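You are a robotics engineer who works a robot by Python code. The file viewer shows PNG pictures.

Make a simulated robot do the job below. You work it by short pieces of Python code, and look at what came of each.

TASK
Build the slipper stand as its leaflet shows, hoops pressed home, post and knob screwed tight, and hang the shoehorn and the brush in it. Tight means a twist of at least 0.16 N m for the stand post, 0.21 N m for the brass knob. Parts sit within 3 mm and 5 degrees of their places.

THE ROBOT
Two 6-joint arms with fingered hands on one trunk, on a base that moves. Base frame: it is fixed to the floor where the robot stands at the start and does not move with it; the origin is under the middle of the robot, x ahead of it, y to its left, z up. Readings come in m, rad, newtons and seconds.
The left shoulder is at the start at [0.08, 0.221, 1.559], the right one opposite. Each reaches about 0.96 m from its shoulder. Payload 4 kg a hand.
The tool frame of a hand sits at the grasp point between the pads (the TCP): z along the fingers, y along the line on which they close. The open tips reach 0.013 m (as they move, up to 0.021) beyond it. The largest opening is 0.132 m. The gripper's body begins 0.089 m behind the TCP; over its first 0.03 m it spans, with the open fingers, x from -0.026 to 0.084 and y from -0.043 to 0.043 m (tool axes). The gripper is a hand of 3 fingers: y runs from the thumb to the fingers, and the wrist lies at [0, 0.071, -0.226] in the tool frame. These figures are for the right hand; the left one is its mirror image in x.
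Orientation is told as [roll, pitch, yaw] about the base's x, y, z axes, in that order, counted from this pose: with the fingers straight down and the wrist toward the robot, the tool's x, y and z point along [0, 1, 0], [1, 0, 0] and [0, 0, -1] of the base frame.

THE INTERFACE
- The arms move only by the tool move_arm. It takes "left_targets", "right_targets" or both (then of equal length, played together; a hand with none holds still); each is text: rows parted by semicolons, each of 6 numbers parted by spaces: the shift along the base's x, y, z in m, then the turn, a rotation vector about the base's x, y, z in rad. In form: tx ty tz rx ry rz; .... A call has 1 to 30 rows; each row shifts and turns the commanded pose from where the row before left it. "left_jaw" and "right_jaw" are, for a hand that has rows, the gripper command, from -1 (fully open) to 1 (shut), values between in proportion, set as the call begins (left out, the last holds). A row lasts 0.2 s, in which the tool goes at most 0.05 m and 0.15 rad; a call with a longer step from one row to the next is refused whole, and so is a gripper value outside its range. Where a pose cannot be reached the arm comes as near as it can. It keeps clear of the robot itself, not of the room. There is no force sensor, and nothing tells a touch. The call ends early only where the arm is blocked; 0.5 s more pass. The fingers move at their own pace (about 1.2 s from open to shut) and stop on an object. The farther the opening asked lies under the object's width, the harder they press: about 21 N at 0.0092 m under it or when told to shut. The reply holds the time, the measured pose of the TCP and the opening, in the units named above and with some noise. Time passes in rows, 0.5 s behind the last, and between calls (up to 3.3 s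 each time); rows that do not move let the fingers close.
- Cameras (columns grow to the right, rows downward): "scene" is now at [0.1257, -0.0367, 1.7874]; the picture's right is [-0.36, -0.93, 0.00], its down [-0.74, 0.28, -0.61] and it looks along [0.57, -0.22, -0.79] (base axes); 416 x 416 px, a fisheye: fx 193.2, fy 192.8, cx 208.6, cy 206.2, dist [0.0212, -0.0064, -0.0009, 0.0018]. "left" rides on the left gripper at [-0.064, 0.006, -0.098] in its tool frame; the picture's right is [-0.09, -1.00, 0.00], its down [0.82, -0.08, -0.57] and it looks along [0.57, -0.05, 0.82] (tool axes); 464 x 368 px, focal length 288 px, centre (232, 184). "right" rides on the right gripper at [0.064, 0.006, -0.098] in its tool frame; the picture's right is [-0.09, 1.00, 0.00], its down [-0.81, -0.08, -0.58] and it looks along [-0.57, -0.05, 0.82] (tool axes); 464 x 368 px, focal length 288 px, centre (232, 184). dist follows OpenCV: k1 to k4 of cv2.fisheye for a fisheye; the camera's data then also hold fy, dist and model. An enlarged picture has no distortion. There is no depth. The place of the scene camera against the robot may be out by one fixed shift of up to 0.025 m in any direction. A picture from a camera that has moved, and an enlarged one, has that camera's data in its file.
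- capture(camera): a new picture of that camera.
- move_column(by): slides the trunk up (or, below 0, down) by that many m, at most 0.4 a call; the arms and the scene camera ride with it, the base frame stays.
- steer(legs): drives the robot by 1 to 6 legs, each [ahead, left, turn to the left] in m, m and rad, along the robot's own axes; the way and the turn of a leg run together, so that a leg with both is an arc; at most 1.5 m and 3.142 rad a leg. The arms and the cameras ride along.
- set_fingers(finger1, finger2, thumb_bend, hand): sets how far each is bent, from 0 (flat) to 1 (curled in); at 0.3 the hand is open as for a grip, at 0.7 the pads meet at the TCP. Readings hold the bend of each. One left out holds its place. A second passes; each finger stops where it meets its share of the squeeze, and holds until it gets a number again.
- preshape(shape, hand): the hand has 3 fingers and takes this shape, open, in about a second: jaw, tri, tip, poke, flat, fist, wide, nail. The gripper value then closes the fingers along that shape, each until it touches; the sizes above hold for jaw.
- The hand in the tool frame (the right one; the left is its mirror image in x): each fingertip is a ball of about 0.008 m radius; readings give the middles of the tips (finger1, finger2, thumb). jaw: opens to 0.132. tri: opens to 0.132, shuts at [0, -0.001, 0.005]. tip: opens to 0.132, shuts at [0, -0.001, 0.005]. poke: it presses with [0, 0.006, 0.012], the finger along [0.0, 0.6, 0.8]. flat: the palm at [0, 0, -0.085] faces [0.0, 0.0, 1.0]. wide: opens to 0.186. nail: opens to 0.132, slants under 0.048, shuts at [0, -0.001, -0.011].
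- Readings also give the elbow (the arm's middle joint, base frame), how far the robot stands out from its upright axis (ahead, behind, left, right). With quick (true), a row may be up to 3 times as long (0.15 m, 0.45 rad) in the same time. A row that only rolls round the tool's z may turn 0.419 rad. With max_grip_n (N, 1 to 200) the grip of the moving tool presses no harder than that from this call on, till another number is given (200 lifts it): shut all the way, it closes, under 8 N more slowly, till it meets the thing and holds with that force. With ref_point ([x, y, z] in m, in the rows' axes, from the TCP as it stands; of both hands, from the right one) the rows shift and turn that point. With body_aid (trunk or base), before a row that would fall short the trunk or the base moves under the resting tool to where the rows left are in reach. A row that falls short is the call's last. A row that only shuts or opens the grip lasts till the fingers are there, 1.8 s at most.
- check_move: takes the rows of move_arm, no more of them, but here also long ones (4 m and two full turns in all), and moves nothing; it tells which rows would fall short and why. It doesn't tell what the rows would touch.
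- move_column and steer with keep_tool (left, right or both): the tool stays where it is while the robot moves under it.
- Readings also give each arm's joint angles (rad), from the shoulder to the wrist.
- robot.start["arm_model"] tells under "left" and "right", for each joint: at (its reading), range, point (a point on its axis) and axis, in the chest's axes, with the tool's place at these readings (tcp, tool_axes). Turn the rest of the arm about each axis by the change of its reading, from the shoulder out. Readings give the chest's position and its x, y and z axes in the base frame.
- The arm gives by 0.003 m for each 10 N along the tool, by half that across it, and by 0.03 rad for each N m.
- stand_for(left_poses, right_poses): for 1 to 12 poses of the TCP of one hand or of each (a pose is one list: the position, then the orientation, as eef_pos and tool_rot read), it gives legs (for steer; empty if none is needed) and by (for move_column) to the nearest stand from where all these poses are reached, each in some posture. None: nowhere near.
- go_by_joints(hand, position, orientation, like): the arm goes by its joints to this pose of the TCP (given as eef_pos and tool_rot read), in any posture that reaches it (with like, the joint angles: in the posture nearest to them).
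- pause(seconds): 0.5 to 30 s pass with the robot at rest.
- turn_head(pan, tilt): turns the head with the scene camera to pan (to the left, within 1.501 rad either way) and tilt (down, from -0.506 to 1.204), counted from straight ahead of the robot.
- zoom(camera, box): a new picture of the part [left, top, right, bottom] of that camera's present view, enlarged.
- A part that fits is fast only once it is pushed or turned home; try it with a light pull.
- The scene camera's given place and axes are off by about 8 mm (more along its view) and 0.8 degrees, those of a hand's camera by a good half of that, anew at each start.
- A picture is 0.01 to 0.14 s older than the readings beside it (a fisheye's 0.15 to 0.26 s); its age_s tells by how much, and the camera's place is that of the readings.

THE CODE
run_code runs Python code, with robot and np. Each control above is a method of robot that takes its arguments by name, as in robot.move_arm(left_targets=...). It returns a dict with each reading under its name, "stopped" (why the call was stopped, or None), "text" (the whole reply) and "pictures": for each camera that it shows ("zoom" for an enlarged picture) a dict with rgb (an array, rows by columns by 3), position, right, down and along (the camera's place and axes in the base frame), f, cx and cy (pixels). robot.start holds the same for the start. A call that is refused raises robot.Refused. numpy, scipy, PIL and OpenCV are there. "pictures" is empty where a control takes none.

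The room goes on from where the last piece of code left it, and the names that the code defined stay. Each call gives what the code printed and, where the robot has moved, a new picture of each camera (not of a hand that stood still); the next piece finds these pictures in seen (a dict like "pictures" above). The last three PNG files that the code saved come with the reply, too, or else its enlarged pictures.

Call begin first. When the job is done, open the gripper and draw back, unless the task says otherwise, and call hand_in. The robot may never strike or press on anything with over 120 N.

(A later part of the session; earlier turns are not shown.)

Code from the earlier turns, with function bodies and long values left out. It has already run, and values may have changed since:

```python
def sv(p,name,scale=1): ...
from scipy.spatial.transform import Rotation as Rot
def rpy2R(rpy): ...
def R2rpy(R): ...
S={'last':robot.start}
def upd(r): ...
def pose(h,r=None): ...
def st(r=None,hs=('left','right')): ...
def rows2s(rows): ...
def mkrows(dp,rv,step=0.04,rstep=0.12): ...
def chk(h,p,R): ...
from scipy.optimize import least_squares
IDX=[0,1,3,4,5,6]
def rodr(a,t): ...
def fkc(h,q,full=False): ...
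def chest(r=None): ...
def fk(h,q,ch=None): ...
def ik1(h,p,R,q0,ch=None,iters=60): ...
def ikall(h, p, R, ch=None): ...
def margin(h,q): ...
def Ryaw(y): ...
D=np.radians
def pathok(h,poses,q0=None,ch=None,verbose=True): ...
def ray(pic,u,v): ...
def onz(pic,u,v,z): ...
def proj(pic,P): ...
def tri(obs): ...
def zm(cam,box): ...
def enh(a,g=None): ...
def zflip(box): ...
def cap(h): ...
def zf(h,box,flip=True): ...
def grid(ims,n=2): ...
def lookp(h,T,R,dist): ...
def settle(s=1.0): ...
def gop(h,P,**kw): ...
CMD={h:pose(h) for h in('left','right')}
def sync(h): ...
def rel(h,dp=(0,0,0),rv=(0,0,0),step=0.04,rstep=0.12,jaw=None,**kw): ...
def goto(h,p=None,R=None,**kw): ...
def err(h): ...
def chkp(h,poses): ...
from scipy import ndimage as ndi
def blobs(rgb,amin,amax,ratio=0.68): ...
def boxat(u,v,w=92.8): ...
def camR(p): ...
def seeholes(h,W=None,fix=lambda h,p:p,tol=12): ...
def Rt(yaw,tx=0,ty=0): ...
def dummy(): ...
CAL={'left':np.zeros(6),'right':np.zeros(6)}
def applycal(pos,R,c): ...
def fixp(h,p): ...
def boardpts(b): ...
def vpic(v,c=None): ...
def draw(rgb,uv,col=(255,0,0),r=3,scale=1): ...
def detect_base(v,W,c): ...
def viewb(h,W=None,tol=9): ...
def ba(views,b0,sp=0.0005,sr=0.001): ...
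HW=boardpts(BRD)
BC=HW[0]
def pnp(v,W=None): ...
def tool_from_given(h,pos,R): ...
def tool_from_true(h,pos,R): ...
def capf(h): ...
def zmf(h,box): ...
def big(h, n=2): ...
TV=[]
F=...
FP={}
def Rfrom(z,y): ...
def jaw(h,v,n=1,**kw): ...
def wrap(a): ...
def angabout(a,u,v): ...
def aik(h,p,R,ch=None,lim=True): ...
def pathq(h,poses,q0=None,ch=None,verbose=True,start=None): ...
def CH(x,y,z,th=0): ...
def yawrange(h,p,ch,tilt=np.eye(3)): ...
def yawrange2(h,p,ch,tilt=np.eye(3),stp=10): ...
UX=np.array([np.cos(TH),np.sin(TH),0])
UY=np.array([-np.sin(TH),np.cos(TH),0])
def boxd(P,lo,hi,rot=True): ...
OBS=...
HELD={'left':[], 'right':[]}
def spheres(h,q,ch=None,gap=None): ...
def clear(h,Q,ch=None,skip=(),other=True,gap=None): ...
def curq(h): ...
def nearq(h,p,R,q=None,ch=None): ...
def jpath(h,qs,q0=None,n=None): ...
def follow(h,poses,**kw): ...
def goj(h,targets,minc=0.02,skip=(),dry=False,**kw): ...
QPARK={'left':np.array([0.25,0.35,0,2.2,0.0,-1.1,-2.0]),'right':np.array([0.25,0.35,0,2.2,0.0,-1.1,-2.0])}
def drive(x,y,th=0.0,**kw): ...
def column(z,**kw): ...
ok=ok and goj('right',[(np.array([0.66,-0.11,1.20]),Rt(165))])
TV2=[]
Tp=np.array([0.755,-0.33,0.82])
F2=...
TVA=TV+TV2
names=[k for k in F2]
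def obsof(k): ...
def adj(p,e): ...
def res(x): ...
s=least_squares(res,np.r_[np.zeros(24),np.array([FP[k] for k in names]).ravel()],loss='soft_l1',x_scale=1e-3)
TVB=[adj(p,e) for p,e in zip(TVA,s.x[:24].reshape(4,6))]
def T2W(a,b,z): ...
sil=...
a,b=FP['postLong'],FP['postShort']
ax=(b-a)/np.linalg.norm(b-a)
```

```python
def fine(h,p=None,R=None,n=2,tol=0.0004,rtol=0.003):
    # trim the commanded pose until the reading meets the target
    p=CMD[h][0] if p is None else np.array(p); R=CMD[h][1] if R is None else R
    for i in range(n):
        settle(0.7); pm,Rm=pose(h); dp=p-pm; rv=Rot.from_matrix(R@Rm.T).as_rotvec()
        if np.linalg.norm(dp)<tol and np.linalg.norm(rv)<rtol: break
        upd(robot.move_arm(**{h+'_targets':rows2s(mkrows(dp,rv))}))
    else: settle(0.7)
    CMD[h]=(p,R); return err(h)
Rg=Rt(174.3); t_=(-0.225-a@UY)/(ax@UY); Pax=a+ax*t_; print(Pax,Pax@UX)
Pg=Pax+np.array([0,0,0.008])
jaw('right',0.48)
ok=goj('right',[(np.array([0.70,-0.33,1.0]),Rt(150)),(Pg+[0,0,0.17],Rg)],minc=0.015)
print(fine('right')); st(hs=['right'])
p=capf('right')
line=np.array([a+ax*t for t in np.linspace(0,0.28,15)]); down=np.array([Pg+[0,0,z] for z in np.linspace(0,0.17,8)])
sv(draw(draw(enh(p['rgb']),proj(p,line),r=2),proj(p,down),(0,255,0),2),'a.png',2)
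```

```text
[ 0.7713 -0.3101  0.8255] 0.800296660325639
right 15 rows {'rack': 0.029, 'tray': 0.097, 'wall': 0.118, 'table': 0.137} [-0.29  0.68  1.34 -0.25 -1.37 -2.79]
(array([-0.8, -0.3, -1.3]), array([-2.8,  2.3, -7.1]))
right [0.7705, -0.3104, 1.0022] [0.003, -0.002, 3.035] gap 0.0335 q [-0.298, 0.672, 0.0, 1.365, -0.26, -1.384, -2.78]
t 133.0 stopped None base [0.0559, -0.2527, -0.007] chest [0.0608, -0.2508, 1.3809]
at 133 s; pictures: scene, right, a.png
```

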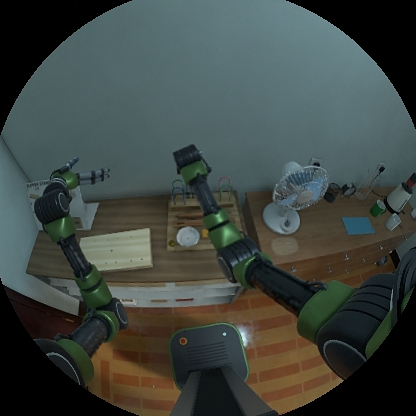

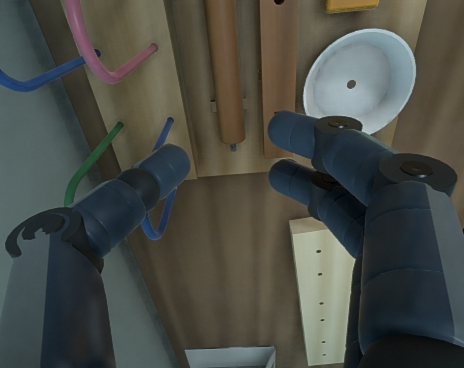

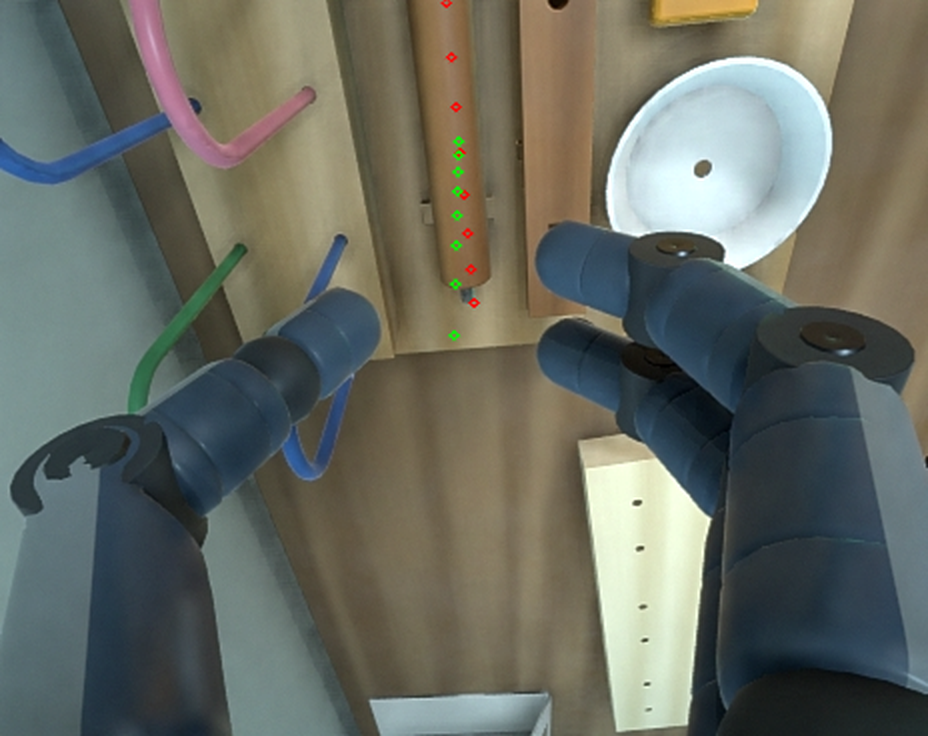

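```python
p=big('right')
a_=draw(enh(p['rgb']),proj(p,np.vstack([np.array(list(FP.values())),HW])),r=4); sv(a_,'a.png')
pg,_=cap('right'); print(tool_from_given('right',np.array(pg['position']),camR(pg))[0],R2rpy(tool_from_given('right',np.array(pg['position']),camR(pg))[1]),pose('right')[0],S['last']['right_tool_rot'])
print(fk('right',curq('right'))[0],R2rpy(fk('right',curq('right'))[1]), S['last']['chest axes'])
```

```text
[ 0.7713 -0.3103  1.0019] [ 0.0036 -0.0018  3.0367] [ 0.7705 -0.3104  1.0022] [0.003, -0.002, 3.035]
[ 0.7665 -0.3095  1.0056] [0.0036 0.0019 3.0344] [[1.0, -0.0045, -0.0031], [0.0045, 1.0, -0.0007], [0.0031, 0.0007, 1.0]]
at 133 s; pictures: a.png
```

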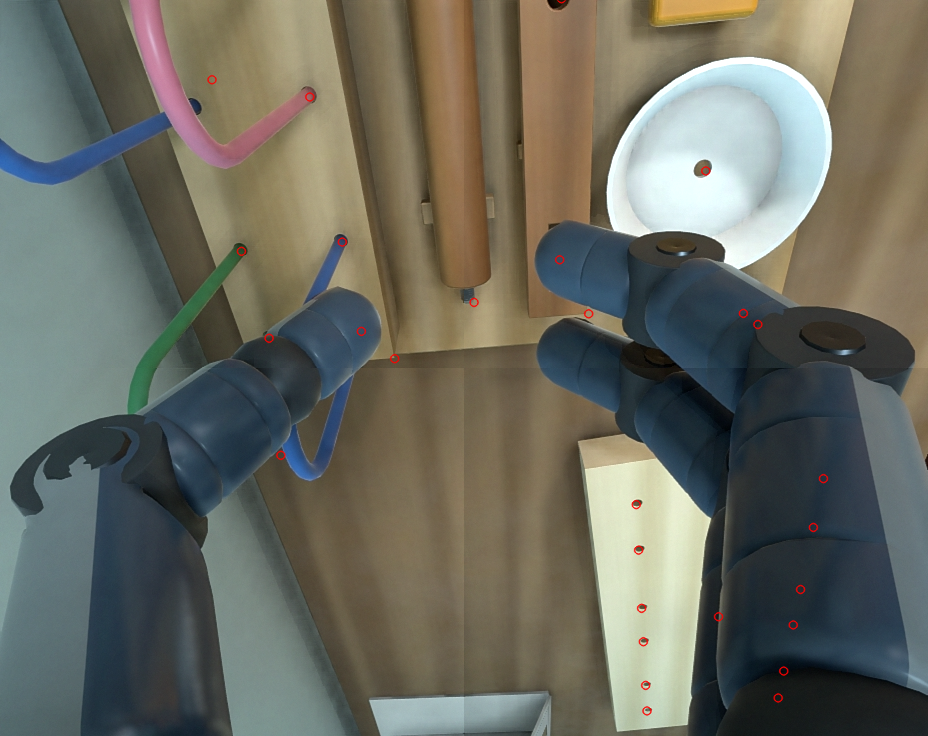

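```python
def prof(pic,P,Q_,n=200):
    uv=np.linspace(proj(pic,P),proj(pic,Q_),n); 
    return uv,np.stack([ndi.map_coordinates(pic['rgb'][...,c].astype(float),[uv[:,1]-0.5,uv[:,0]-0.5],order=1) for c in range(3)],1)
views=TVB+[p]
def brown(rgb):
    r,g,b=[rgb[...,i].astype(float) for i in range(3)]; return (r-g)/(r+g+b+1)
sil=[]
for i,pic in enumerate(views):
    B=ndi.gaussian_filter(brown(pic['rgb']),0.8)
    for t in (0.06,0.09,0.12,0.15,0.18,0.21,0.255):
        c=a+ax*t+np.array([0.002,0,-0.002]); d=c-pic['position']; n=np.cross(d,ax); n/=np.linalg.norm(n)
        uv=np.linspace(proj(pic,c-n*0.019),proj(pic,c+n*0.019),191)
        if uv.min()<0 or uv[:,0].max()>928 or uv[:,1].max()>736: continue
        v=ndi.map_coordinates(B,[uv[:,1]-0.5,uv[:,0]-0.5],order=1); g=np.gradient(ndi.gaussian_filter1d(v,1.5))
        k1=np.argmax(g[:70]); k2=120+np.argmin(g[120:]); 
        if 115<k2-k1<150: sil+=[(i,uv[k1],-1),(i,uv[k2],1)]
def res(x):
    A=T2W(x[0],-0.39,x[2]); B_=T2W(x[1],-0.15,x[2]); u=(B_-A)/np.linalg.norm(B_-A); out=[]
    for i,uv,sg in sil:
        o,d=ray(views[i],*uv); n=np.cross(d,u); n/=np.linalg.norm(n); out.append(((o-A)@n-sg*x[3])*1000)
    return np.array(out)
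s=least_squares(res,[0.803,0.803,0.823,0.013],loss='soft_l1',f_scale=0.3); print(s.x,len(sil)); print([(i,round(f,1)) for (i,_,_),f in zip(sil,s.fun)])
PX=s.x.copy()
for i in (2,3,4): 
    pass
print('bar edges',onz(p,520,60,0.8285)@UX,onz(p,594,60,0.8285)@UX,'rack edge',onz(p,350,120,0.842)@UX)
```

```text
[0.8034 0.8026 0.8228 0.0136] 62
[(0, np.float64(-1.2)), (0, np.float64(0.3)), (0, np.float64(0.1)), (0, np.float64(0.4)), (0, np.float64(0.4)), (0, np.float64(0.3)), (0, np.float64(0.3)), (0, np.float64(0.2)), (0, np.float64(0.4)), (0, np.float64(0.1)), (0, np.float64(0.3)), (0, np.float64(0.0)), (0, np.float64(0.4)), (0, np.float64(-0.1)), (1, np.float64(-1.6)), (1, np.float64(0.5)), (1, np.float64(0.7)), (1, np.float64(0.4)), (1, np.float64(0.0)), (1, np.float64(0.5)), (1, np.float64(0.1)), (1, np.float64(0.2)), (1, np.float64(0.0)), (1, np.float64(0.5)), (1, np.float64(0.2)), (1, np.float64(-1.1)), (1, np.float64(0.2)), (1, np.float64(-0.5)), (2, np.float64(-0.5)), (2, np.float64(-0.0)), (2, np.float64(-0.4)), (2, np.float64(-0.1)), (2, np.float64(-0.6)), (2, np.float64(-0.3)), (2, np.float64(-0.5)), (2, np.float64(-0.2)), (2, np.float64(-0.0)), (2, np.float64(-0.3)), (2, np.float64(-0.8)), (2, np.float64(-0.7)), (2, np.float64(-1.0)), (2, np.float64(-0.4)), (3, np.float64(-1.8)), (3, np.float64(0.0)), (3, np.float64(-0.1)), (3, np.float64(-0.1)), (3, np.float64(-0.4)), (3, np.float64(-0.2)), (3, np.float64(-0.1)), (3, np.float64(-0.1)), (3, np.float64(0.3)), (3, np.float64(-0.2)), (3, np.float64(0.2)), (3, np.float64(-0.2)), (3, np.float64(-0.1)), (3, np.float64(-1.0)), (4, np.float64(0.6)), (4, np.float64(0.5)), (4, np.float64(0.5)), (4, np.float64(0.6)), (4, np.float64(0.5)), (4, np.float64(0.4))]
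bar edges 0.7712842611982645 0.7395933389076491 rack edge 0.8460266670612749
at 133 s; pictures: none, as the robot has not moved
```

```python
def camlook(h,campos,T,up=(0,0,1),flip=False):
    # tool pose with the camera at campos looking at T; hand body above the camera unless flip
    al=np.array(T,float)-np.array(campos,float); al/=np.linalg.norm(al); dn=np.array(up,float)-al*(al@np.array(up,float)); dn/=np.linalg.norm(dn)
    if flip: dn=-dn
    Rc=np.array([np.cross(dn,al),dn,al]).T
    return tool_from_true(h,np.array(campos,float),Rc)
Pax=T2W(0.8032,-0.225,0.8228)
for cp in ([0.80,0.0,0.90],[0.80,0.02,0.91]):
    pl,Rl=camlook('left',cp,Pax+[0,0,0.02]); print(pl,R2rpy(Rl),[np.round(x[IDX],2) for x in aik('left',pl,Rl)])
    goj('left',[(pl+[-0.05,0.05,0.15],Rl),(pl,Rl)],dry=True)
```

```text
[ 0.7928 -0.1138  0.8762] [0.7734 0.0729 2.9829] [array([ 0.14,  0.71,  0.72,  1.03, -0.97,  2.69]), array([ 0.14,  0.71,  0.72, -2.11,  0.97, -0.45])]
left 44 rows {'board': 0.022, 'table': 0.05, 'tray': 0.056, 'rack': 0.066} [ 0.14  0.71  0.72 -2.11  0.97 -0.45]
[ 0.7934 -0.0934  0.8841] [0.755  0.0715 2.9866] [array([ 0.17,  0.7 ,  0.75,  1.  , -1.01,  2.71]), array([ 0.17,  0.7 ,  0.75, -2.14,  1.01, -0.43])]
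left 44 rows {'board': 0.027, 'table': 0.058, 'tray': 0.077, 'rack': 0.087} [ 0.17  0.7   0.75 -2.14  1.01 -0.43]
at 133 s; pictures: none, as the robot has not moved
```

```python
pl,Rl=camlook('left',[0.80,0.02,0.92],Pax+[0,0,0.02])
qv=[x for x in aik('left',pl,Rl) if x[5]<0][0]
qm=np.array([0.45,0.35,0,2.1,0.0,-1.1,-2.0]); qm2=np.array([0.45,0.35,0,2.1,0.3,-1.1,2.5]); qm3=qv.copy(); qm3[0]+=0.1; qm3[3]+=0.8; qm3[1]-=0.15
ok=goj('left',[qm,qm2,qm3,qv])
settle(); st(); pL=big('left'); sv(enh(pL['rgb'])[::-1,::-1],'a.png')
```

```text
left 65 rows {'board': 0.034, 'table': 0.065, 'wall': 0.068, 'tray': 0.081} [ 0.17  0.69  0.81  0.95 -1.02  2.75]
left [0.796, -0.0936, 0.8914] [0.73, 0.071, 2.984] gap 0.1319 q [0.168, 0.677, 0.0, 0.841, 0.953, -1.03, 2.763]
right [0.7706, -0.3105, 1.0022] [0.003, -0.002, 3.035] gap 0.0335 q [-0.298, 0.67, 0.0, 1.368, -0.26, -1.386, -2.78]
t 148.9 stopped None base [0.0559, -0.2527, -0.007] chest [0.0623, -0.2507, 1.381]
at 149 s; pictures: scene, left, a.png
```

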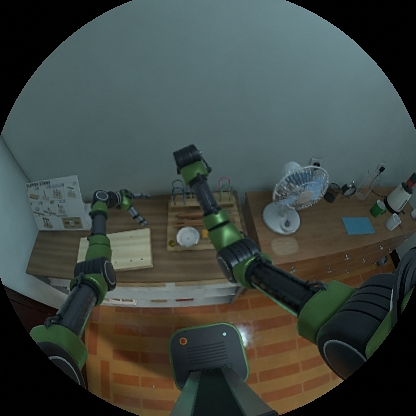

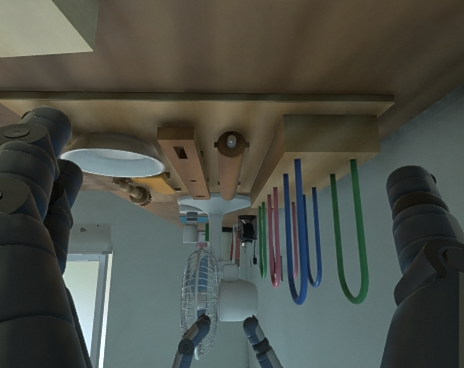

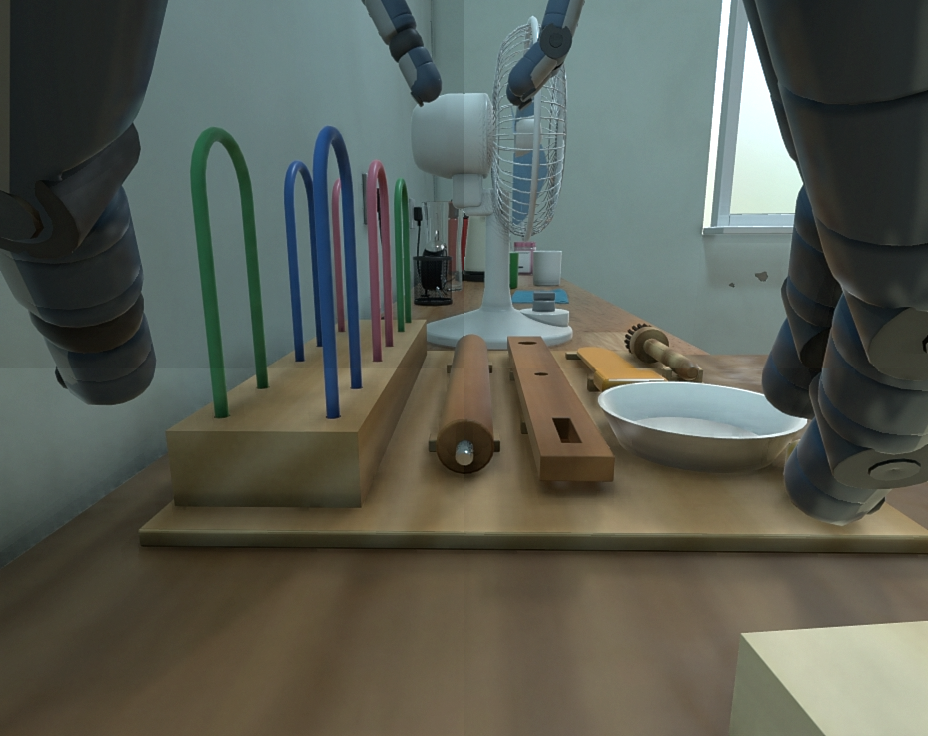

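```python
def onplane(pic,u,v,n,c):
    o,d=ray(pic,u,v); return o+d*(c-o@n)/(d@n)
def fl(u,v,n=2): return 464*n-u,368*n-v
def U(P): return np.array([P@UX,P@UY,P[2]])
print('post end',U(onplane(pL,*fl(465.5,446),UY,-0.150)),'stud tip',U(onplane(pL,*fl(464,457),UY,-0.138)))
print('bar corners',U(onplane(pL,*fl(540,456),UY,-0.126)),U(onplane(pL,*fl(613,457),UY,-0.126)),U(onplane(pL,*fl(540,480),UY,-0.126)))
print('rack',U(onplane(pL,*fl(359,432),UY,-0.115)),U(onplane(pL,*fl(361,507),UY,-0.115)))
print('hoop top',U(onplane(pL,*fl(333,127),UY,-0.16)))
Pg=T2W(0.8038,-0.225,0.8228+0.009)
rel('right',Pg+[0,0,0.028]-CMD['right'][0],step=0.02)
print(fine('right',n=1)); 
zL=zmf('left',[180,130,296,222]); sv(enh(zL['rgb'])[::-1,::-1],'a.png',2)
```

```text
post end [ 0.8028 -0.15    0.8249] stud tip [ 0.8032 -0.138   0.8242]
bar corners [ 0.7704 -0.126   0.8297] [ 0.7395 -0.126   0.8295] [ 0.7701 -0.126   0.8187]
rack [ 0.8451 -0.115   0.8438] [ 0.8457 -0.115   0.8107]
hoop top [ 0.8603 -0.16    0.9676]
(array([-0.6,  1.5, -0.5]), array([5.2, 1.5, 2.9]))
at 154 s; pictures: scene, right, a.png
```

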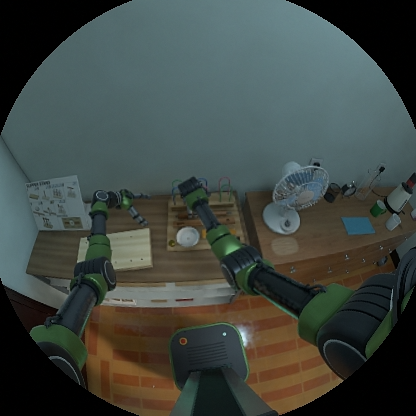

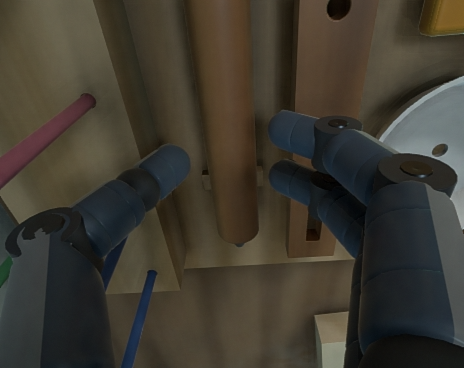

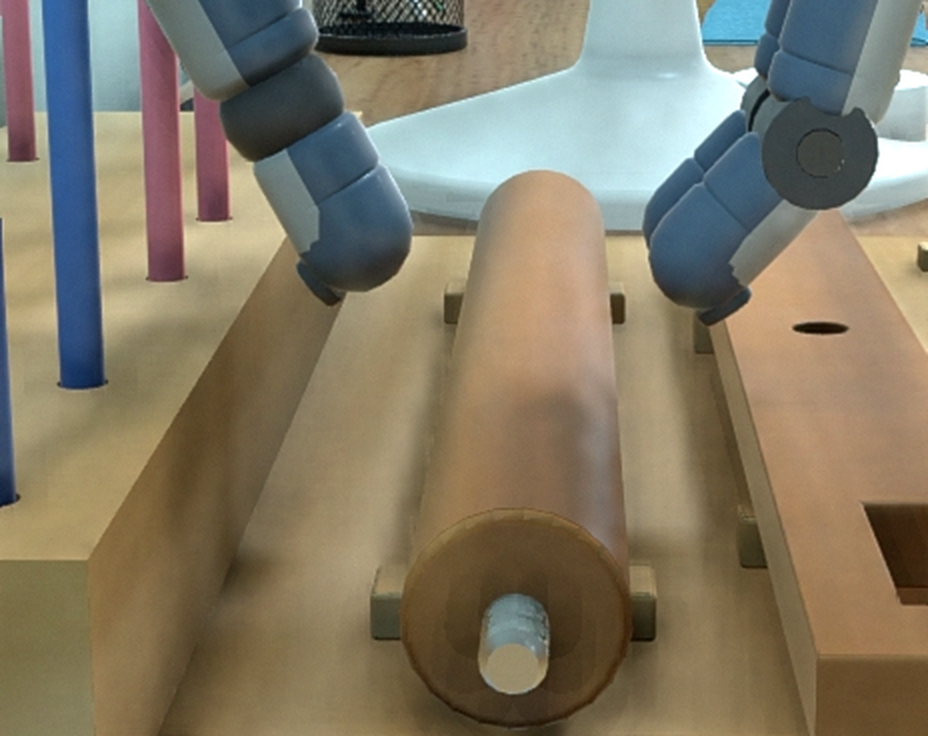

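```python
rel('right',UX*0.001+[0,0,-0.027],step=0.008); settle(0.5); print(err('right'))
zL=zmf('left',[180,125,296,217]); sv(enh(zL['rgb'])[::-1,::-1],'a.png',2)
```

```text
(array([-1.1,  1.7,  1.4]), array([ 4.8, -2.5,  2.9]))
at 156 s; pictures: scene, right, a.png
```

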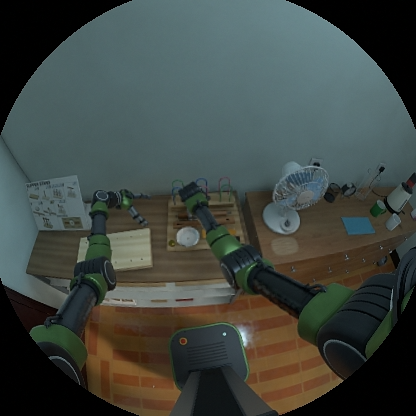

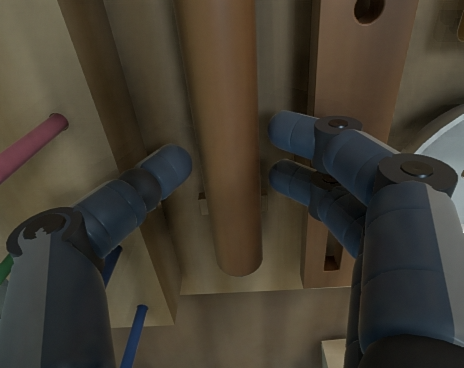

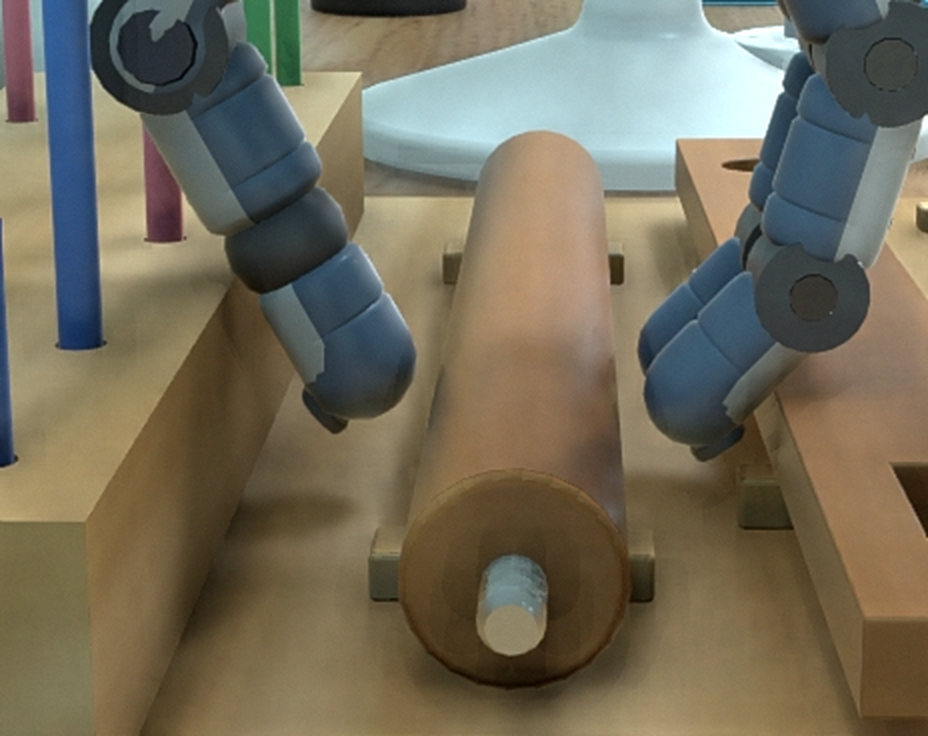

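```python
def fz(u,v,s=2): return 464-u/s,368-v/s
print('thumb',U(onplane(zL,*fz(361,362),UY,-0.2235)),'finger',U(onplane(zL,*fz(697,392),UY,-0.2115)),'post',U(onplane(zL,*fz(515,578),UY,-0.150)),'bar',U(onplane(zL,*fz(862,615),UY,-0.126)))
st(hs=['right']); print(S['last']['right_fingertips'],S['last']['right_bend'])
```

```text
thumb [ 0.8279 -0.2235  0.8309] finger [ 0.7786 -0.2115  0.83  ] post [ 0.8029 -0.15    0.8249] bar [ 0.7652 -0.126   0.8301]
right [0.7747, -0.3089, 0.8342] [-0.005, 0.002, 3.045] gap 0.0336 q [-0.295, 0.613, 0.0, 0.969, -0.304, -0.937, -2.651]
t 155.6 stopped None base [0.0558, -0.2527, -0.007] chest [0.0605, -0.2507, 1.3816]
[[0.012, 0.0243, 0.0049], [-0.0119, 0.0247, 0.0046], [-0.0001, -0.0262, 0.0038]] [0.6, 0.6, 0.6]
at 156 s; pictures: none, as the robot has not moved
```

```python
r=jaw('right',0.56); print(r['right_finger_gap'])
rel('right',UX*0.0003+[0,0,-0.0035],step=0.002); settle(0.5)
zL=zmf('left',[180,125,296,217]); i1=enh(zL['rgb'])[::-1,::-1]
r=jaw('right',1.0); r=settle(0.5); print(r['right_finger_gap'],r['right_fingertips'],err('right'))
zL=zmf('left',[180,125,296,217]); i2=enh(zL['rgb'])[::-1,::-1]
sv(np.hstack([i1,i2]),'a.png',1.5)
```

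```text
0.0282
0.0236 [[0.0123, 0.0197, 0.0042], [-0.0113, 0.0179, 0.0044], [0.0007, -0.0194, 0.0033]] (array([-2.1,  0.6, -0.4]), array([5.2, 1.5, 2.9]))
at 159 s; pictures: scene, right, a.png
```

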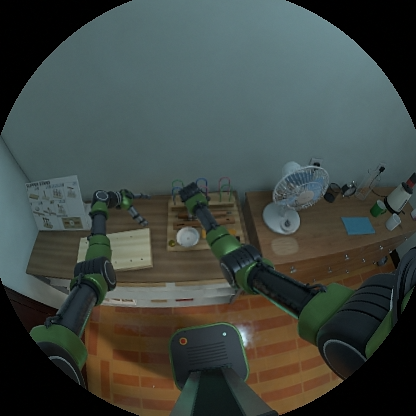

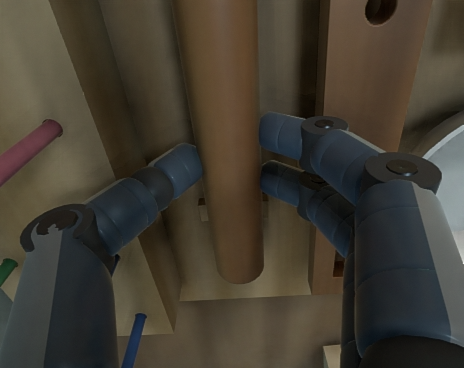

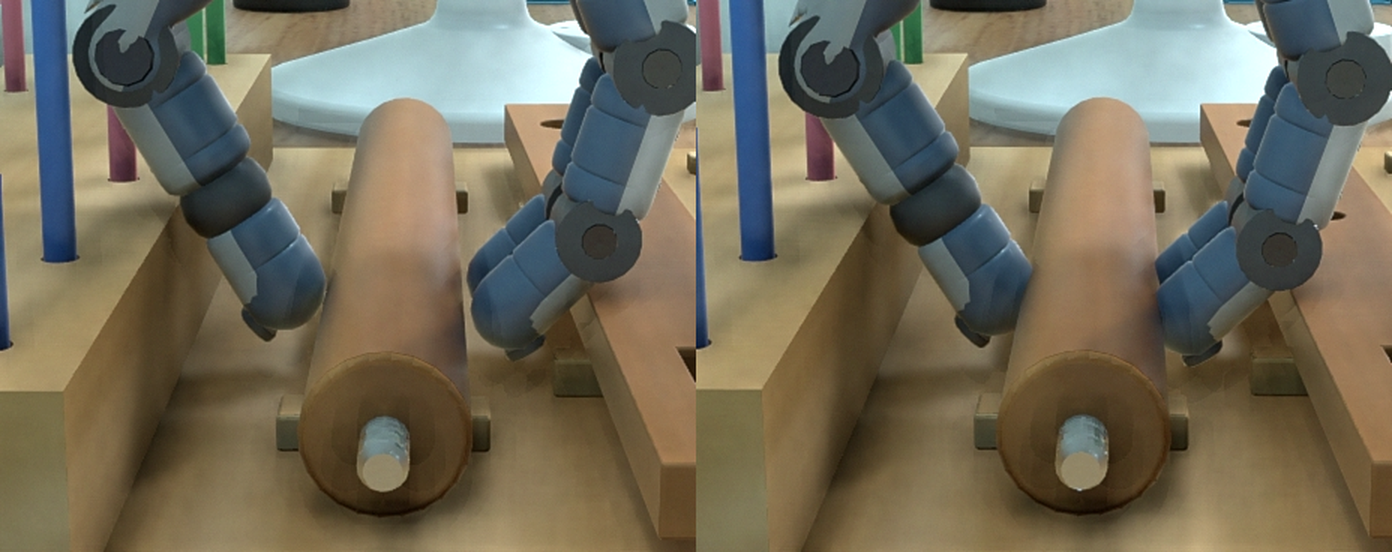

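```python
rel('right',[0,0,0.02],step=0.004); r=settle(1.0); print(r['right_finger_gap'],r['right_fingertips'])
zL=zmf('left',[180,125,296,217]); i1=enh(zL['rgb'])[::-1,::-1]
r=settle(3.0); print(r['right_finger_gap'],r['right_fingertips'])
zL=zmf('left',[180,125,296,217]); i2=enh(zL['rgb'])[::-1,::-1]
sv(np.hstack([i1,i2]),'a.png',1.5)
```

```text
0.0236 [[0.0123, 0.0197, 0.0042], [-0.0113, 0.0179, 0.0044], [0.0007, -0.0194, 0.0033]]
0.0237 [[0.0123, 0.0197, 0.0042], [-0.0113, 0.0179, 0.0044], [-0.0012, -0.0194, 0.0036]]
at 165 s; pictures: scene, right, a.png
```

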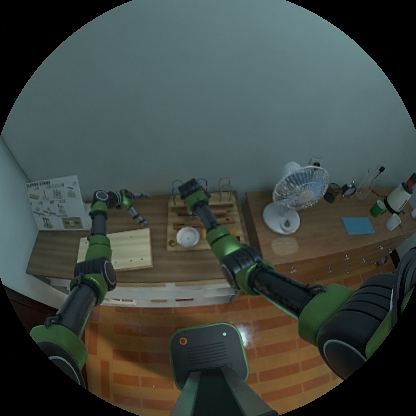

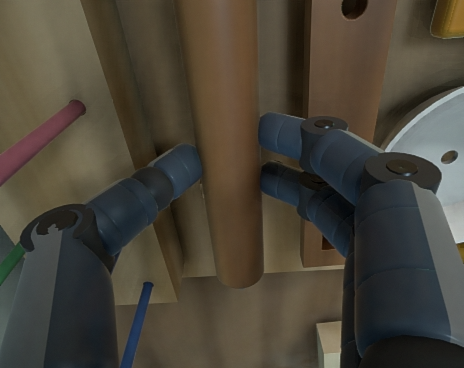

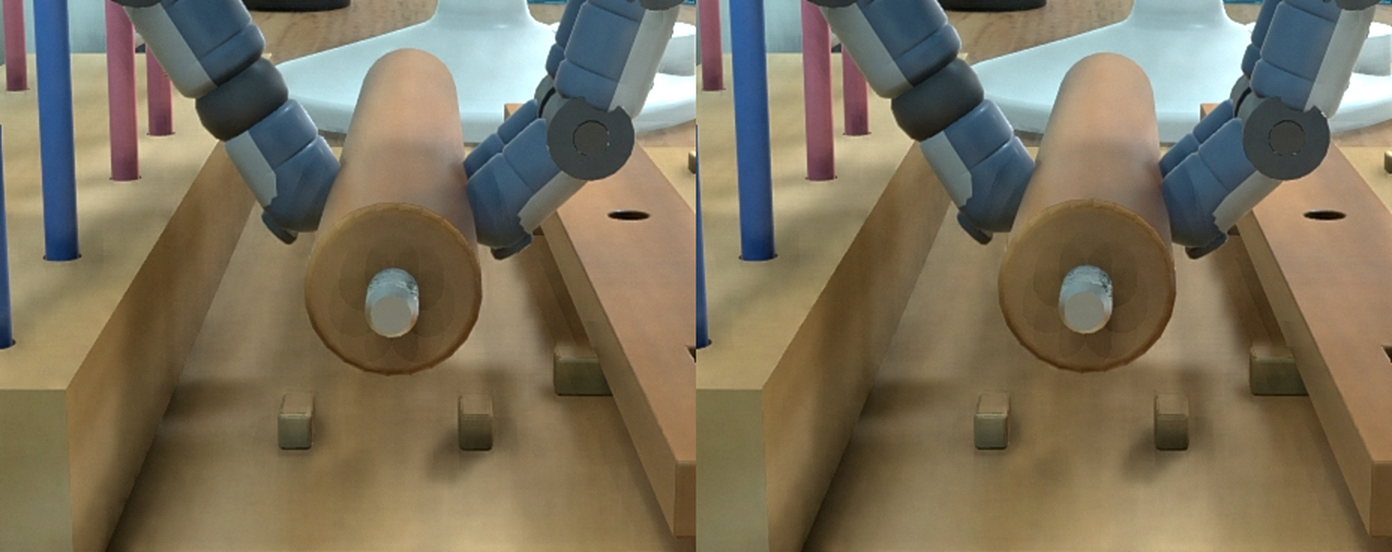

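```python
HELD['right']=[((x,0,0.007),0.014) for x in np.linspace(-0.075,0.18,12)]
def Rs(ang,tilt=0): 
    a_=D(ang); t=D(tilt); return Rfrom([np.cos(a_)*np.cos(t),np.sin(a_)*np.cos(t),-np.sin(t)],[np.sin(a_),-np.cos(a_),0])
rel('right',[0,0,0.14],step=0.025)
rel('right',[-0.07,0,0.03],step=0.025)
tgt=(np.array([0.66,-0.36,1.08]),Rs(20))
print([np.round(x[IDX],2) for x in aik('right',*tgt)])
qt=[x for x in aik('right',*tgt) if x[5]<0][0]
ok=goj('right',[qt])
print(S['last']['right_finger_gap'])
if ok: goj('left',[qm3,qm2])
st()
```

```text
[array([ 0.09, -0.09,  2.  ,  1.43, -1.17,  0.36]), array([ 0.09, -0.09,  2.  , -1.72,  1.17, -2.78])]
right 41 rows {'fan': 0.025, 'tray': 0.043, 'table': 0.082, 'rack': 0.093} [ 0.09 -0.09  2.    1.43 -1.17  0.36]
0.0232
left 18 rows {'board': 0.056, 'wall': 0.069, 'table': 0.086, 'leaf': 0.096} [ 0.45  0.35  2.1   0.3  -1.1   2.5 ]
left [0.7013, 0.221, 1.1578] [-0.531, 0.589, 2.904] gap 0.1319 q [0.456, 0.354, 0.0, 2.098, 0.312, -1.1, 2.498]
right [0.6582, -0.3578, 1.0789] [1.566, -0.006, -1.225] gap 0.0232 q [0.084, -0.108, 0.0, 2.016, 1.41, -1.161, 0.368]
t 180.7 stopped None base [0.0559, -0.2527, -0.007] chest [0.0609, -0.2508, 1.3799]
at 181 s; pictures: scene, right, left
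```

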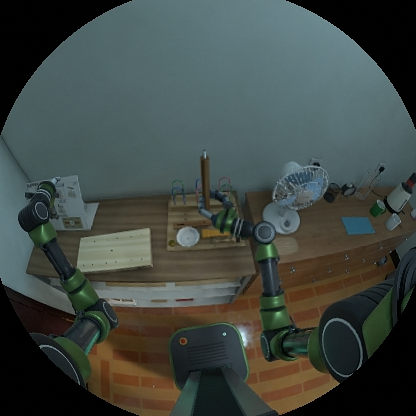

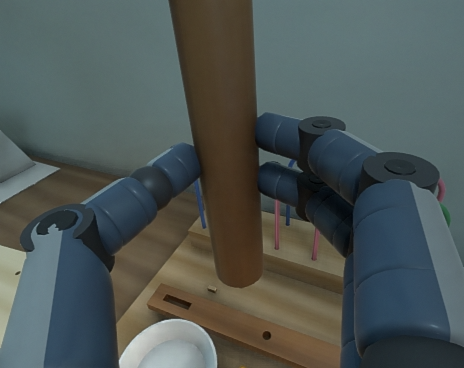

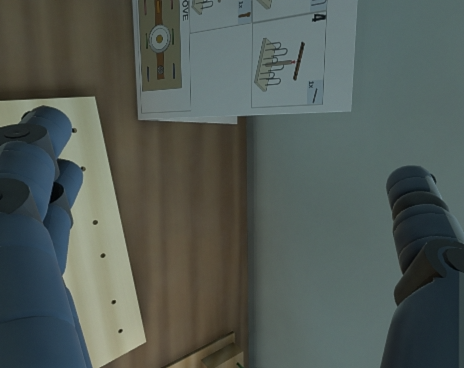

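```python
qp=qm2.copy(); qp[0]=0.15
if goj('left',[qp]):
    column(1.48); drive(0.0,0.1); upd(robot.turn_head(pan=0.0,tilt=0.85)); st()
```

```text
left 7 rows {'leaf': 0.11, 'wall': 0.17, 'table': 0.214, 'board': 0.251} [ 0.15  0.35  2.1   0.3  -1.1   2.5 ]
left [0.693, 0.3961, 1.2616] [-0.534, 0.587, 2.615] gap 0.1319 q [0.15, 0.365, 0.0, 2.1, 0.297, -1.11, 2.506]
right [0.6033, -0.0064, 1.1791] [1.565, -0.002, -1.217] gap 0.0238 q [0.086, -0.106, 0.0, 2.018, 1.412, -1.161, 0.375]
t 190.5 stopped None base [0.0036, 0.0961, 0.004] chest [0.0039, 0.0964, 1.4805]
at 190 s; pictures: scene, right, left
```

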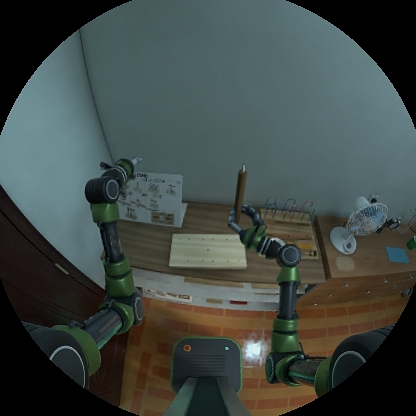

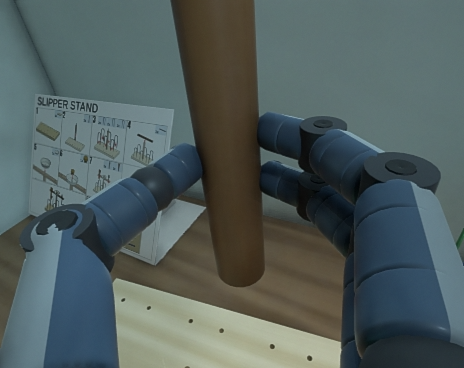

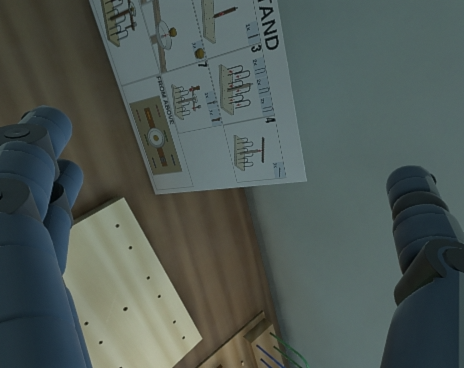

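```python
Rp=Rs(20); tipT=np.array([-0.087,0,0.004])
Pp=BC+[0,0,0.025]-Rp@tipT; print(Pp)
ok=goj('right',[(Pp+[0,0,0.1],Rp),(Pp,Rp)],minc=0.015)
for cp in ([0.64,0.36,0.97],[0.66,0.36,0.97],[0.60,0.36,0.97]):
    pl,Rl=camlook('left',cp,BC+[0,0,0.06]); print(pl,R2rpy(Rl),[np.round(x[IDX],2) for x in aik('left',pl,Rl)])
```

```text
[0.6297 0.0981 0.943 ]
right 11 rows {'board': 0.023, 'table': 0.054, 'tray': 0.164, 'leaf': 0.194} [-0.21  0.08  1.09  1.91 -0.9  -0.52]
[0.6395 0.2494 0.9335] [0.6606 0.0639 3.0332] [array([ 0.15,  0.33,  1.26,  0.83, -1.02,  2.87]), array([ 0.15,  0.33,  1.26, -2.31,  1.02, -0.27])]
[0.6511 0.2497 0.9337] [0.662  0.0641 2.9568] [array([ 0.16,  0.4 ,  1.15,  0.88, -1.06,  2.78]), array([ 0.16,  0.4 ,  1.15, -2.26,  1.06, -0.37])]
[0.6164 0.2505 0.9338] [ 0.6628  0.0641 -3.097 ] [array([ 0.14,  0.2 ,  1.45, -2.42,  0.94, -0.09])]
at 194 s; pictures: scene, right
```

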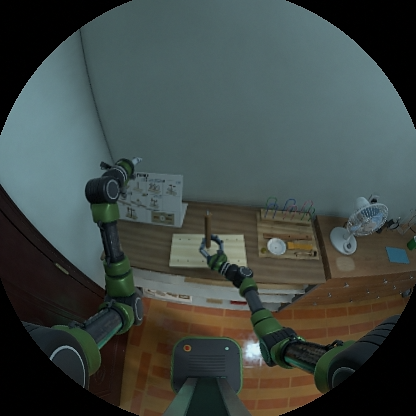

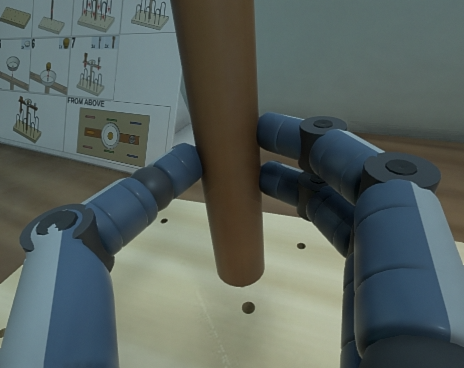

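```python
pl,Rl=camlook('left',[0.655,0.35,0.96],BC+[0,0,0.06]); qv=[x for x in aik('left',pl,Rl) if x[5]<0][0]
qa=qv.copy(); qa[3]+=0.6; qa[1]-=0.08
ok=goj('left',[qa,qv]); settle(); 
vL=viewb('left'); vR=viewb('right'); print(vL['obs'].keys(),vR['obs'].keys())
pL=big('left'); sv(draw(enh(pL['rgb']),proj(pL,HW))[::-1,::-1],'a.png')
```

```text
left 17 rows {'leaf': 0.032, 'board': 0.07, 'arm': 0.089, 'table': 0.101} [ 0.14  0.39  1.14  0.9  -1.02  2.78]
dict_keys([0, 2, 3, 4, 5, 7, 8, 9, 10, 11]) dict_keys([0, 9, 11])
at 198 s; pictures: scene, left, a.png
```

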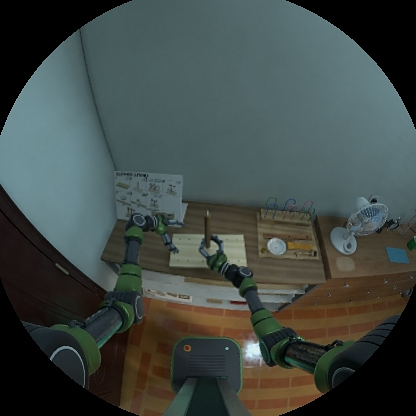

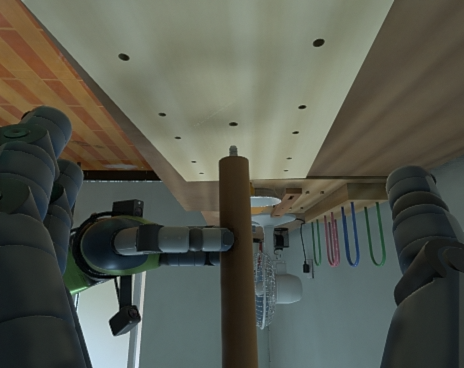

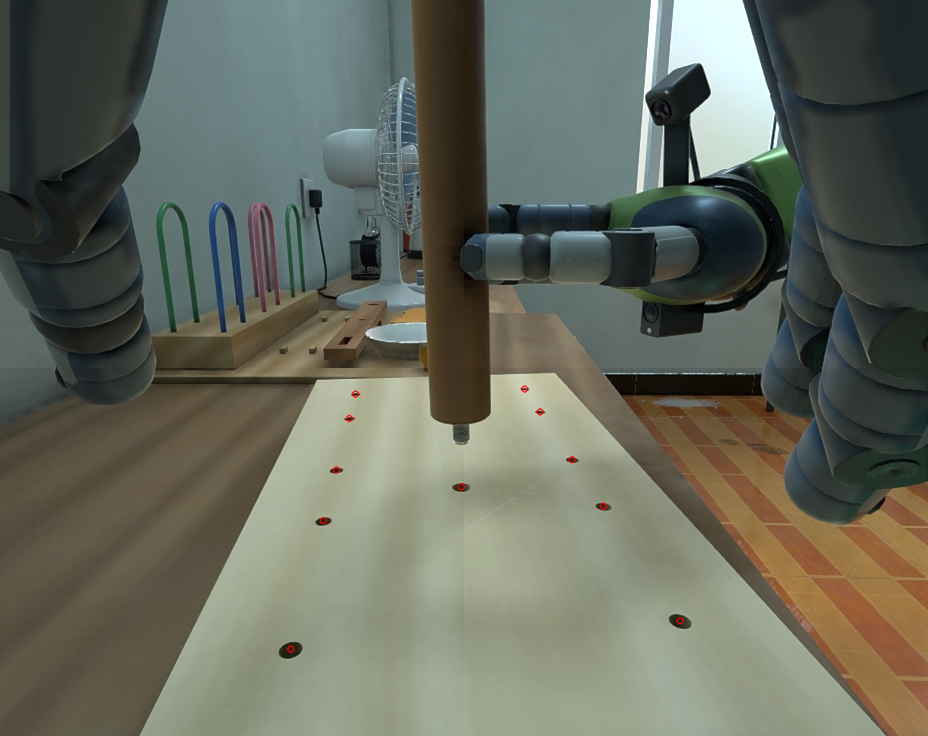

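```python
def pnp2(v,W=None,sp=0.001,sr=0.002,spx=0.08):
    W=HW if W is None else W
    pos,R=applycal(v['pos'],v['R'],CAL[v['h']]); J=list(v['obs'])
    if not J: return np.zeros(6),0
    o=np.array([v['obs'][j][:2] for j in J])
    def res(e):
        p2,R2=pos+e[:3],Rot.from_rotvec(e[3:]).as_matrix()@R; d=(W[J]-p2)@R2
        return np.r_[((d[:,:2]/d[:,2:]-o)).ravel()*287.5/spx,e[:3]/sp,e[3:]/sr]
    s=least_squares(res,np.zeros(6),x_scale=1e-3); s=least_squares(res,s.x,x_scale=1e-3,loss='soft_l1',f_scale=1.5)
    return s.x,float(np.sqrt(np.mean(s.fun[:-6]**2))*spx)
LOC={}
def loc(h,verbose=True,tol=6):
    v=viewb(h,tol=tol); e,rms=pnp2(v); LOC[h]=e
    if verbose: print(h,'holes',len(v['obs']),'corr',np.round(e*1000,1),'rms %.2f'%rms)
    p=vpic(v,CAL[h]); p['rgb']=v['rgb']; return adj(p,e)
def zl(h,box): return adj(zmf(h,box),LOC[h])
def zat(h,pic,P,w=92.8): 
    u,v=proj(pic,P); return zl(h,boxat(u,v,w))
def sample(pic,uv,img=None):
    img=pic['rgb'] if img is None else img
    return np.stack([ndi.map_coordinates(img[...,c].astype(float),[uv[:,1]-0.5,uv[:,0]-0.5],order=1,mode='nearest') for c in range(img.shape[2])],1)
def inside(pic,uv,m=2):
    H,W_=pic['rgb'].shape[:2]; uv=np.atleast_2d(uv); return uv.min()>m and uv[:,0].max()<W_-m and uv[:,1].max()<H-m
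def cyl_edges(pic,A,B,r,ts,search=0.004,wtol=0.08):
    u=(B-A)/np.linalg.norm(B-A); out=[]
    img=np.log(pic['rgb'].astype(float)+8)
    for t in ts:
        c=A+u*t; n=np.cross(c-pic['position'],u); n/=np.linalg.norm(n)
        ss=np.linspace(-r-search,r+search,241); P=c+ss[:,None]*n; uv=proj(pic,P)
        if not inside(pic,uv): continue
        pxm=np.linalg.norm(uv[-1]-uv[0])/240
        al=proj(pic,c+u*0.001)-proj(pic,c); al/=np.linalg.norm(al)
        v=sum(sample(pic,uv+al*k,img) for k in(-2,-1,0,1,2))/5
        g=np.linalg.norm(ndi.gaussian_filter1d(v,0.7/pxm,axis=0,order=1),axis=1)
        g=np.sqrt(g)
        W_=np.abs((ss[None]-ss[:,None])-2*r)<2*r*wtol
        sc_=np.where(W_,g[:,None]+g[None],-1); i,j=np.unravel_index(sc_.argmax(),sc_.shape)
        out.append((uv[i],uv[j],ss[j]-ss[i]))
    return out
def fit_axis(obs,A,B,r):
    u=(B-A)/np.linalg.norm(B-A); e1=np.cross(u,[1,0,0] if abs(u[0])<0.8 else [0,1,0]); e1/=np.linalg.norm(e1); e2=np.cross(u,e1)
    rs=[]
    for pic,E in obs:
        for a_,b_,w in E:
            o,d1=ray(pic,*a_); _,d2=ray(pic,*b_); rs.append((o,d1,d2))
    def line(x): return A+e1*x[0]+e2*x[1],B+e1*x[2]+e2*x[3]
    def res(x):
        a_,b_=line(x); w=(b_-a_)/np.linalg.norm(b_-a_); out=[]
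        for o,d1,d2 in rs:
            ds=[]
            for d in(d1,d2): n=np.cross(d,w); ds.append((a_-o)@n/np.linalg.norm(n))
            out.append((ds[0]+ds[1])/2*1000)
        return np.r_[out,x*3]
    s=least_squares(res,np.zeros(4),loss='cauchy',f_scale=0.15,x_scale=1e-3)
    return (*line(s.x),s.fun[:-4])
def meas_post(show=True):
    pl_=loc('left'); pr_=loc('right'); p,R=pose('right')
    A=p+R@PT[0]; B=p+R@PT[1]
    ts=list(np.linspace(0.016,0.065,8))+list(np.linspace(0.115,0.20,10))
    obs=[(q,cyl_edges(q,A,B,0.013,ts,0.006)) for q in(pl_,pr_)]
    a_,b_,f=fit_axis(obs,A,B,0.013); u=(b_-a_)/np.linalg.norm(b_-a_)
    print('n',[len(o[1]) for o in obs],'res',np.round(f,2))
    z=zat('left',pl_,a_,77)
    return a_,u,z,obs
PT=[np.array([-0.087,0,0.004]),np.array([0.193,0,0.012])]
a_,u,z,obs=meas_post(); print(a_-BC,u)
im=draw(draw(enh(z['rgb']),proj(z,a_+u*np.array([0,0.012,0.02])[:,None])),proj(z,BC),(0,255,0))
ims=[im[::-1,::-1]]+[draw(enh(q['rgb']),[e[k] for e in E for k in(0,1)],r=1) for q,E in obs]
sv(np.hstack(ims),'a.png')
```

```text
left holes 10 corr [-0.6 -0.   0.5  0.4 -1.9  1.5] rms 0.05
right holes 3 corr [-1.3  1.6 -0.   2.3  0.4  2. ] rms 0.01
n [15, 11] res [-0.   -0.   -0.08  0.16  0.39 -0.08  0.    0.    0.01  0.09 -0.06 -0.14 -0.06  0.1   0.02 -0.03  0.04 -0.04  0.03  0.02  0.01  0.   -0.71  0.01  0.   -0.01]
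[0.0002 0.0029 0.0255] [0.0273 0.009  0.9996]
at 198 s; pictures: a.png
```

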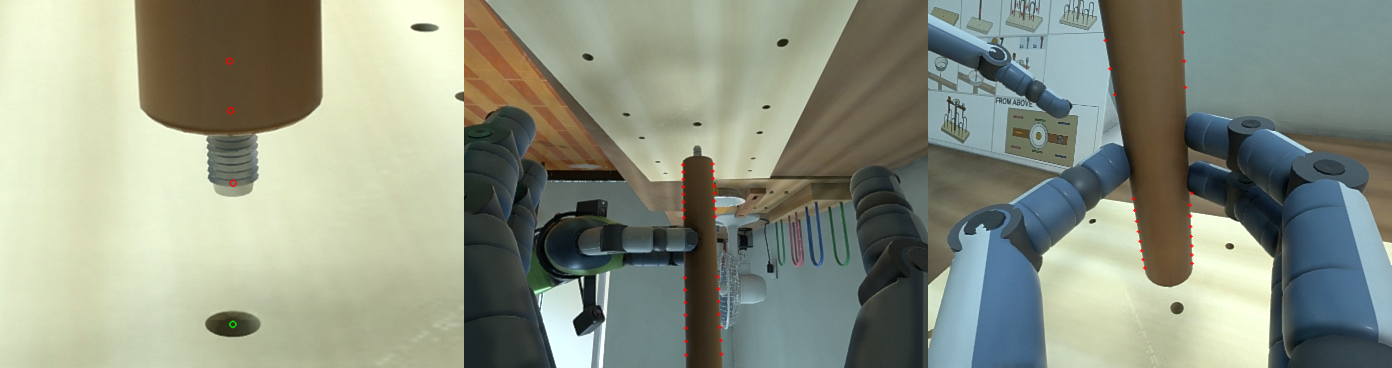

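```python
def move_about(h,pivot,dpiv,rv,**kw):
    # shift the world point 'pivot' (riding with the tool) by dpiv, turning by rv about it
    p=pose(h)[0]; Rr=Rot.from_rotvec(np.array(rv,float)).as_matrix()
    return rel(h,np.array(dpiv)+(Rr-np.eye(3))@(p-pivot),rv,**kw)
def setPT(a_,u):
    p,R=pose('right'); PT[0]=R.T@(a_-p); PT[1]=R.T@(a_+u*0.28-p)
setPT(a_-u*0.0006,u); a_=a_-u*0.0006
move_about('right',a_,BC+[0,0,0.005]-a_,np.cross(u,[0,0,1]),step=0.008); settle(1.0)
a_,u,z,obs=meas_post(); print((a_-BC)*1000,u)
im=draw(draw(enh(z['rgb']),proj(z,a_+u*np.array([0,0.012,0.02])[:,None])),proj(z,BC),(0,255,0))
ims=[im[::-1,::-1]]+[draw(enh(q['rgb']),[e[k] for e in E for k in(0,1)],r=1) for q,E in obs]
sv(np.hstack(ims),'a.png')
```

```text
left holes 9 corr [-0.5 -0.1  0.4  0.2 -1.8  1.3] rms 0.05
right holes 1 corr [-0.7  0.6 -0.7  0.3  0.8  0.4] rms 0.00
n [18, 12] res [ 0.01  0.02 -0.05  0.03  0.04 -0.03  0.53 -0.34 -0.05 -0.04  0.05 -0.03  0.14 -0.09  0.08  0.01 -0.06  0.03  0.02  0.02 -0.06  0.01 -0.07  0.   -0.    0.15
  0.04 -0.04 -0.04  0.03]
[-0.6152 -1.3575  4.8627] [0.0028 0.0008 1.    ]
at 200 s; pictures: scene, right, a.png
```

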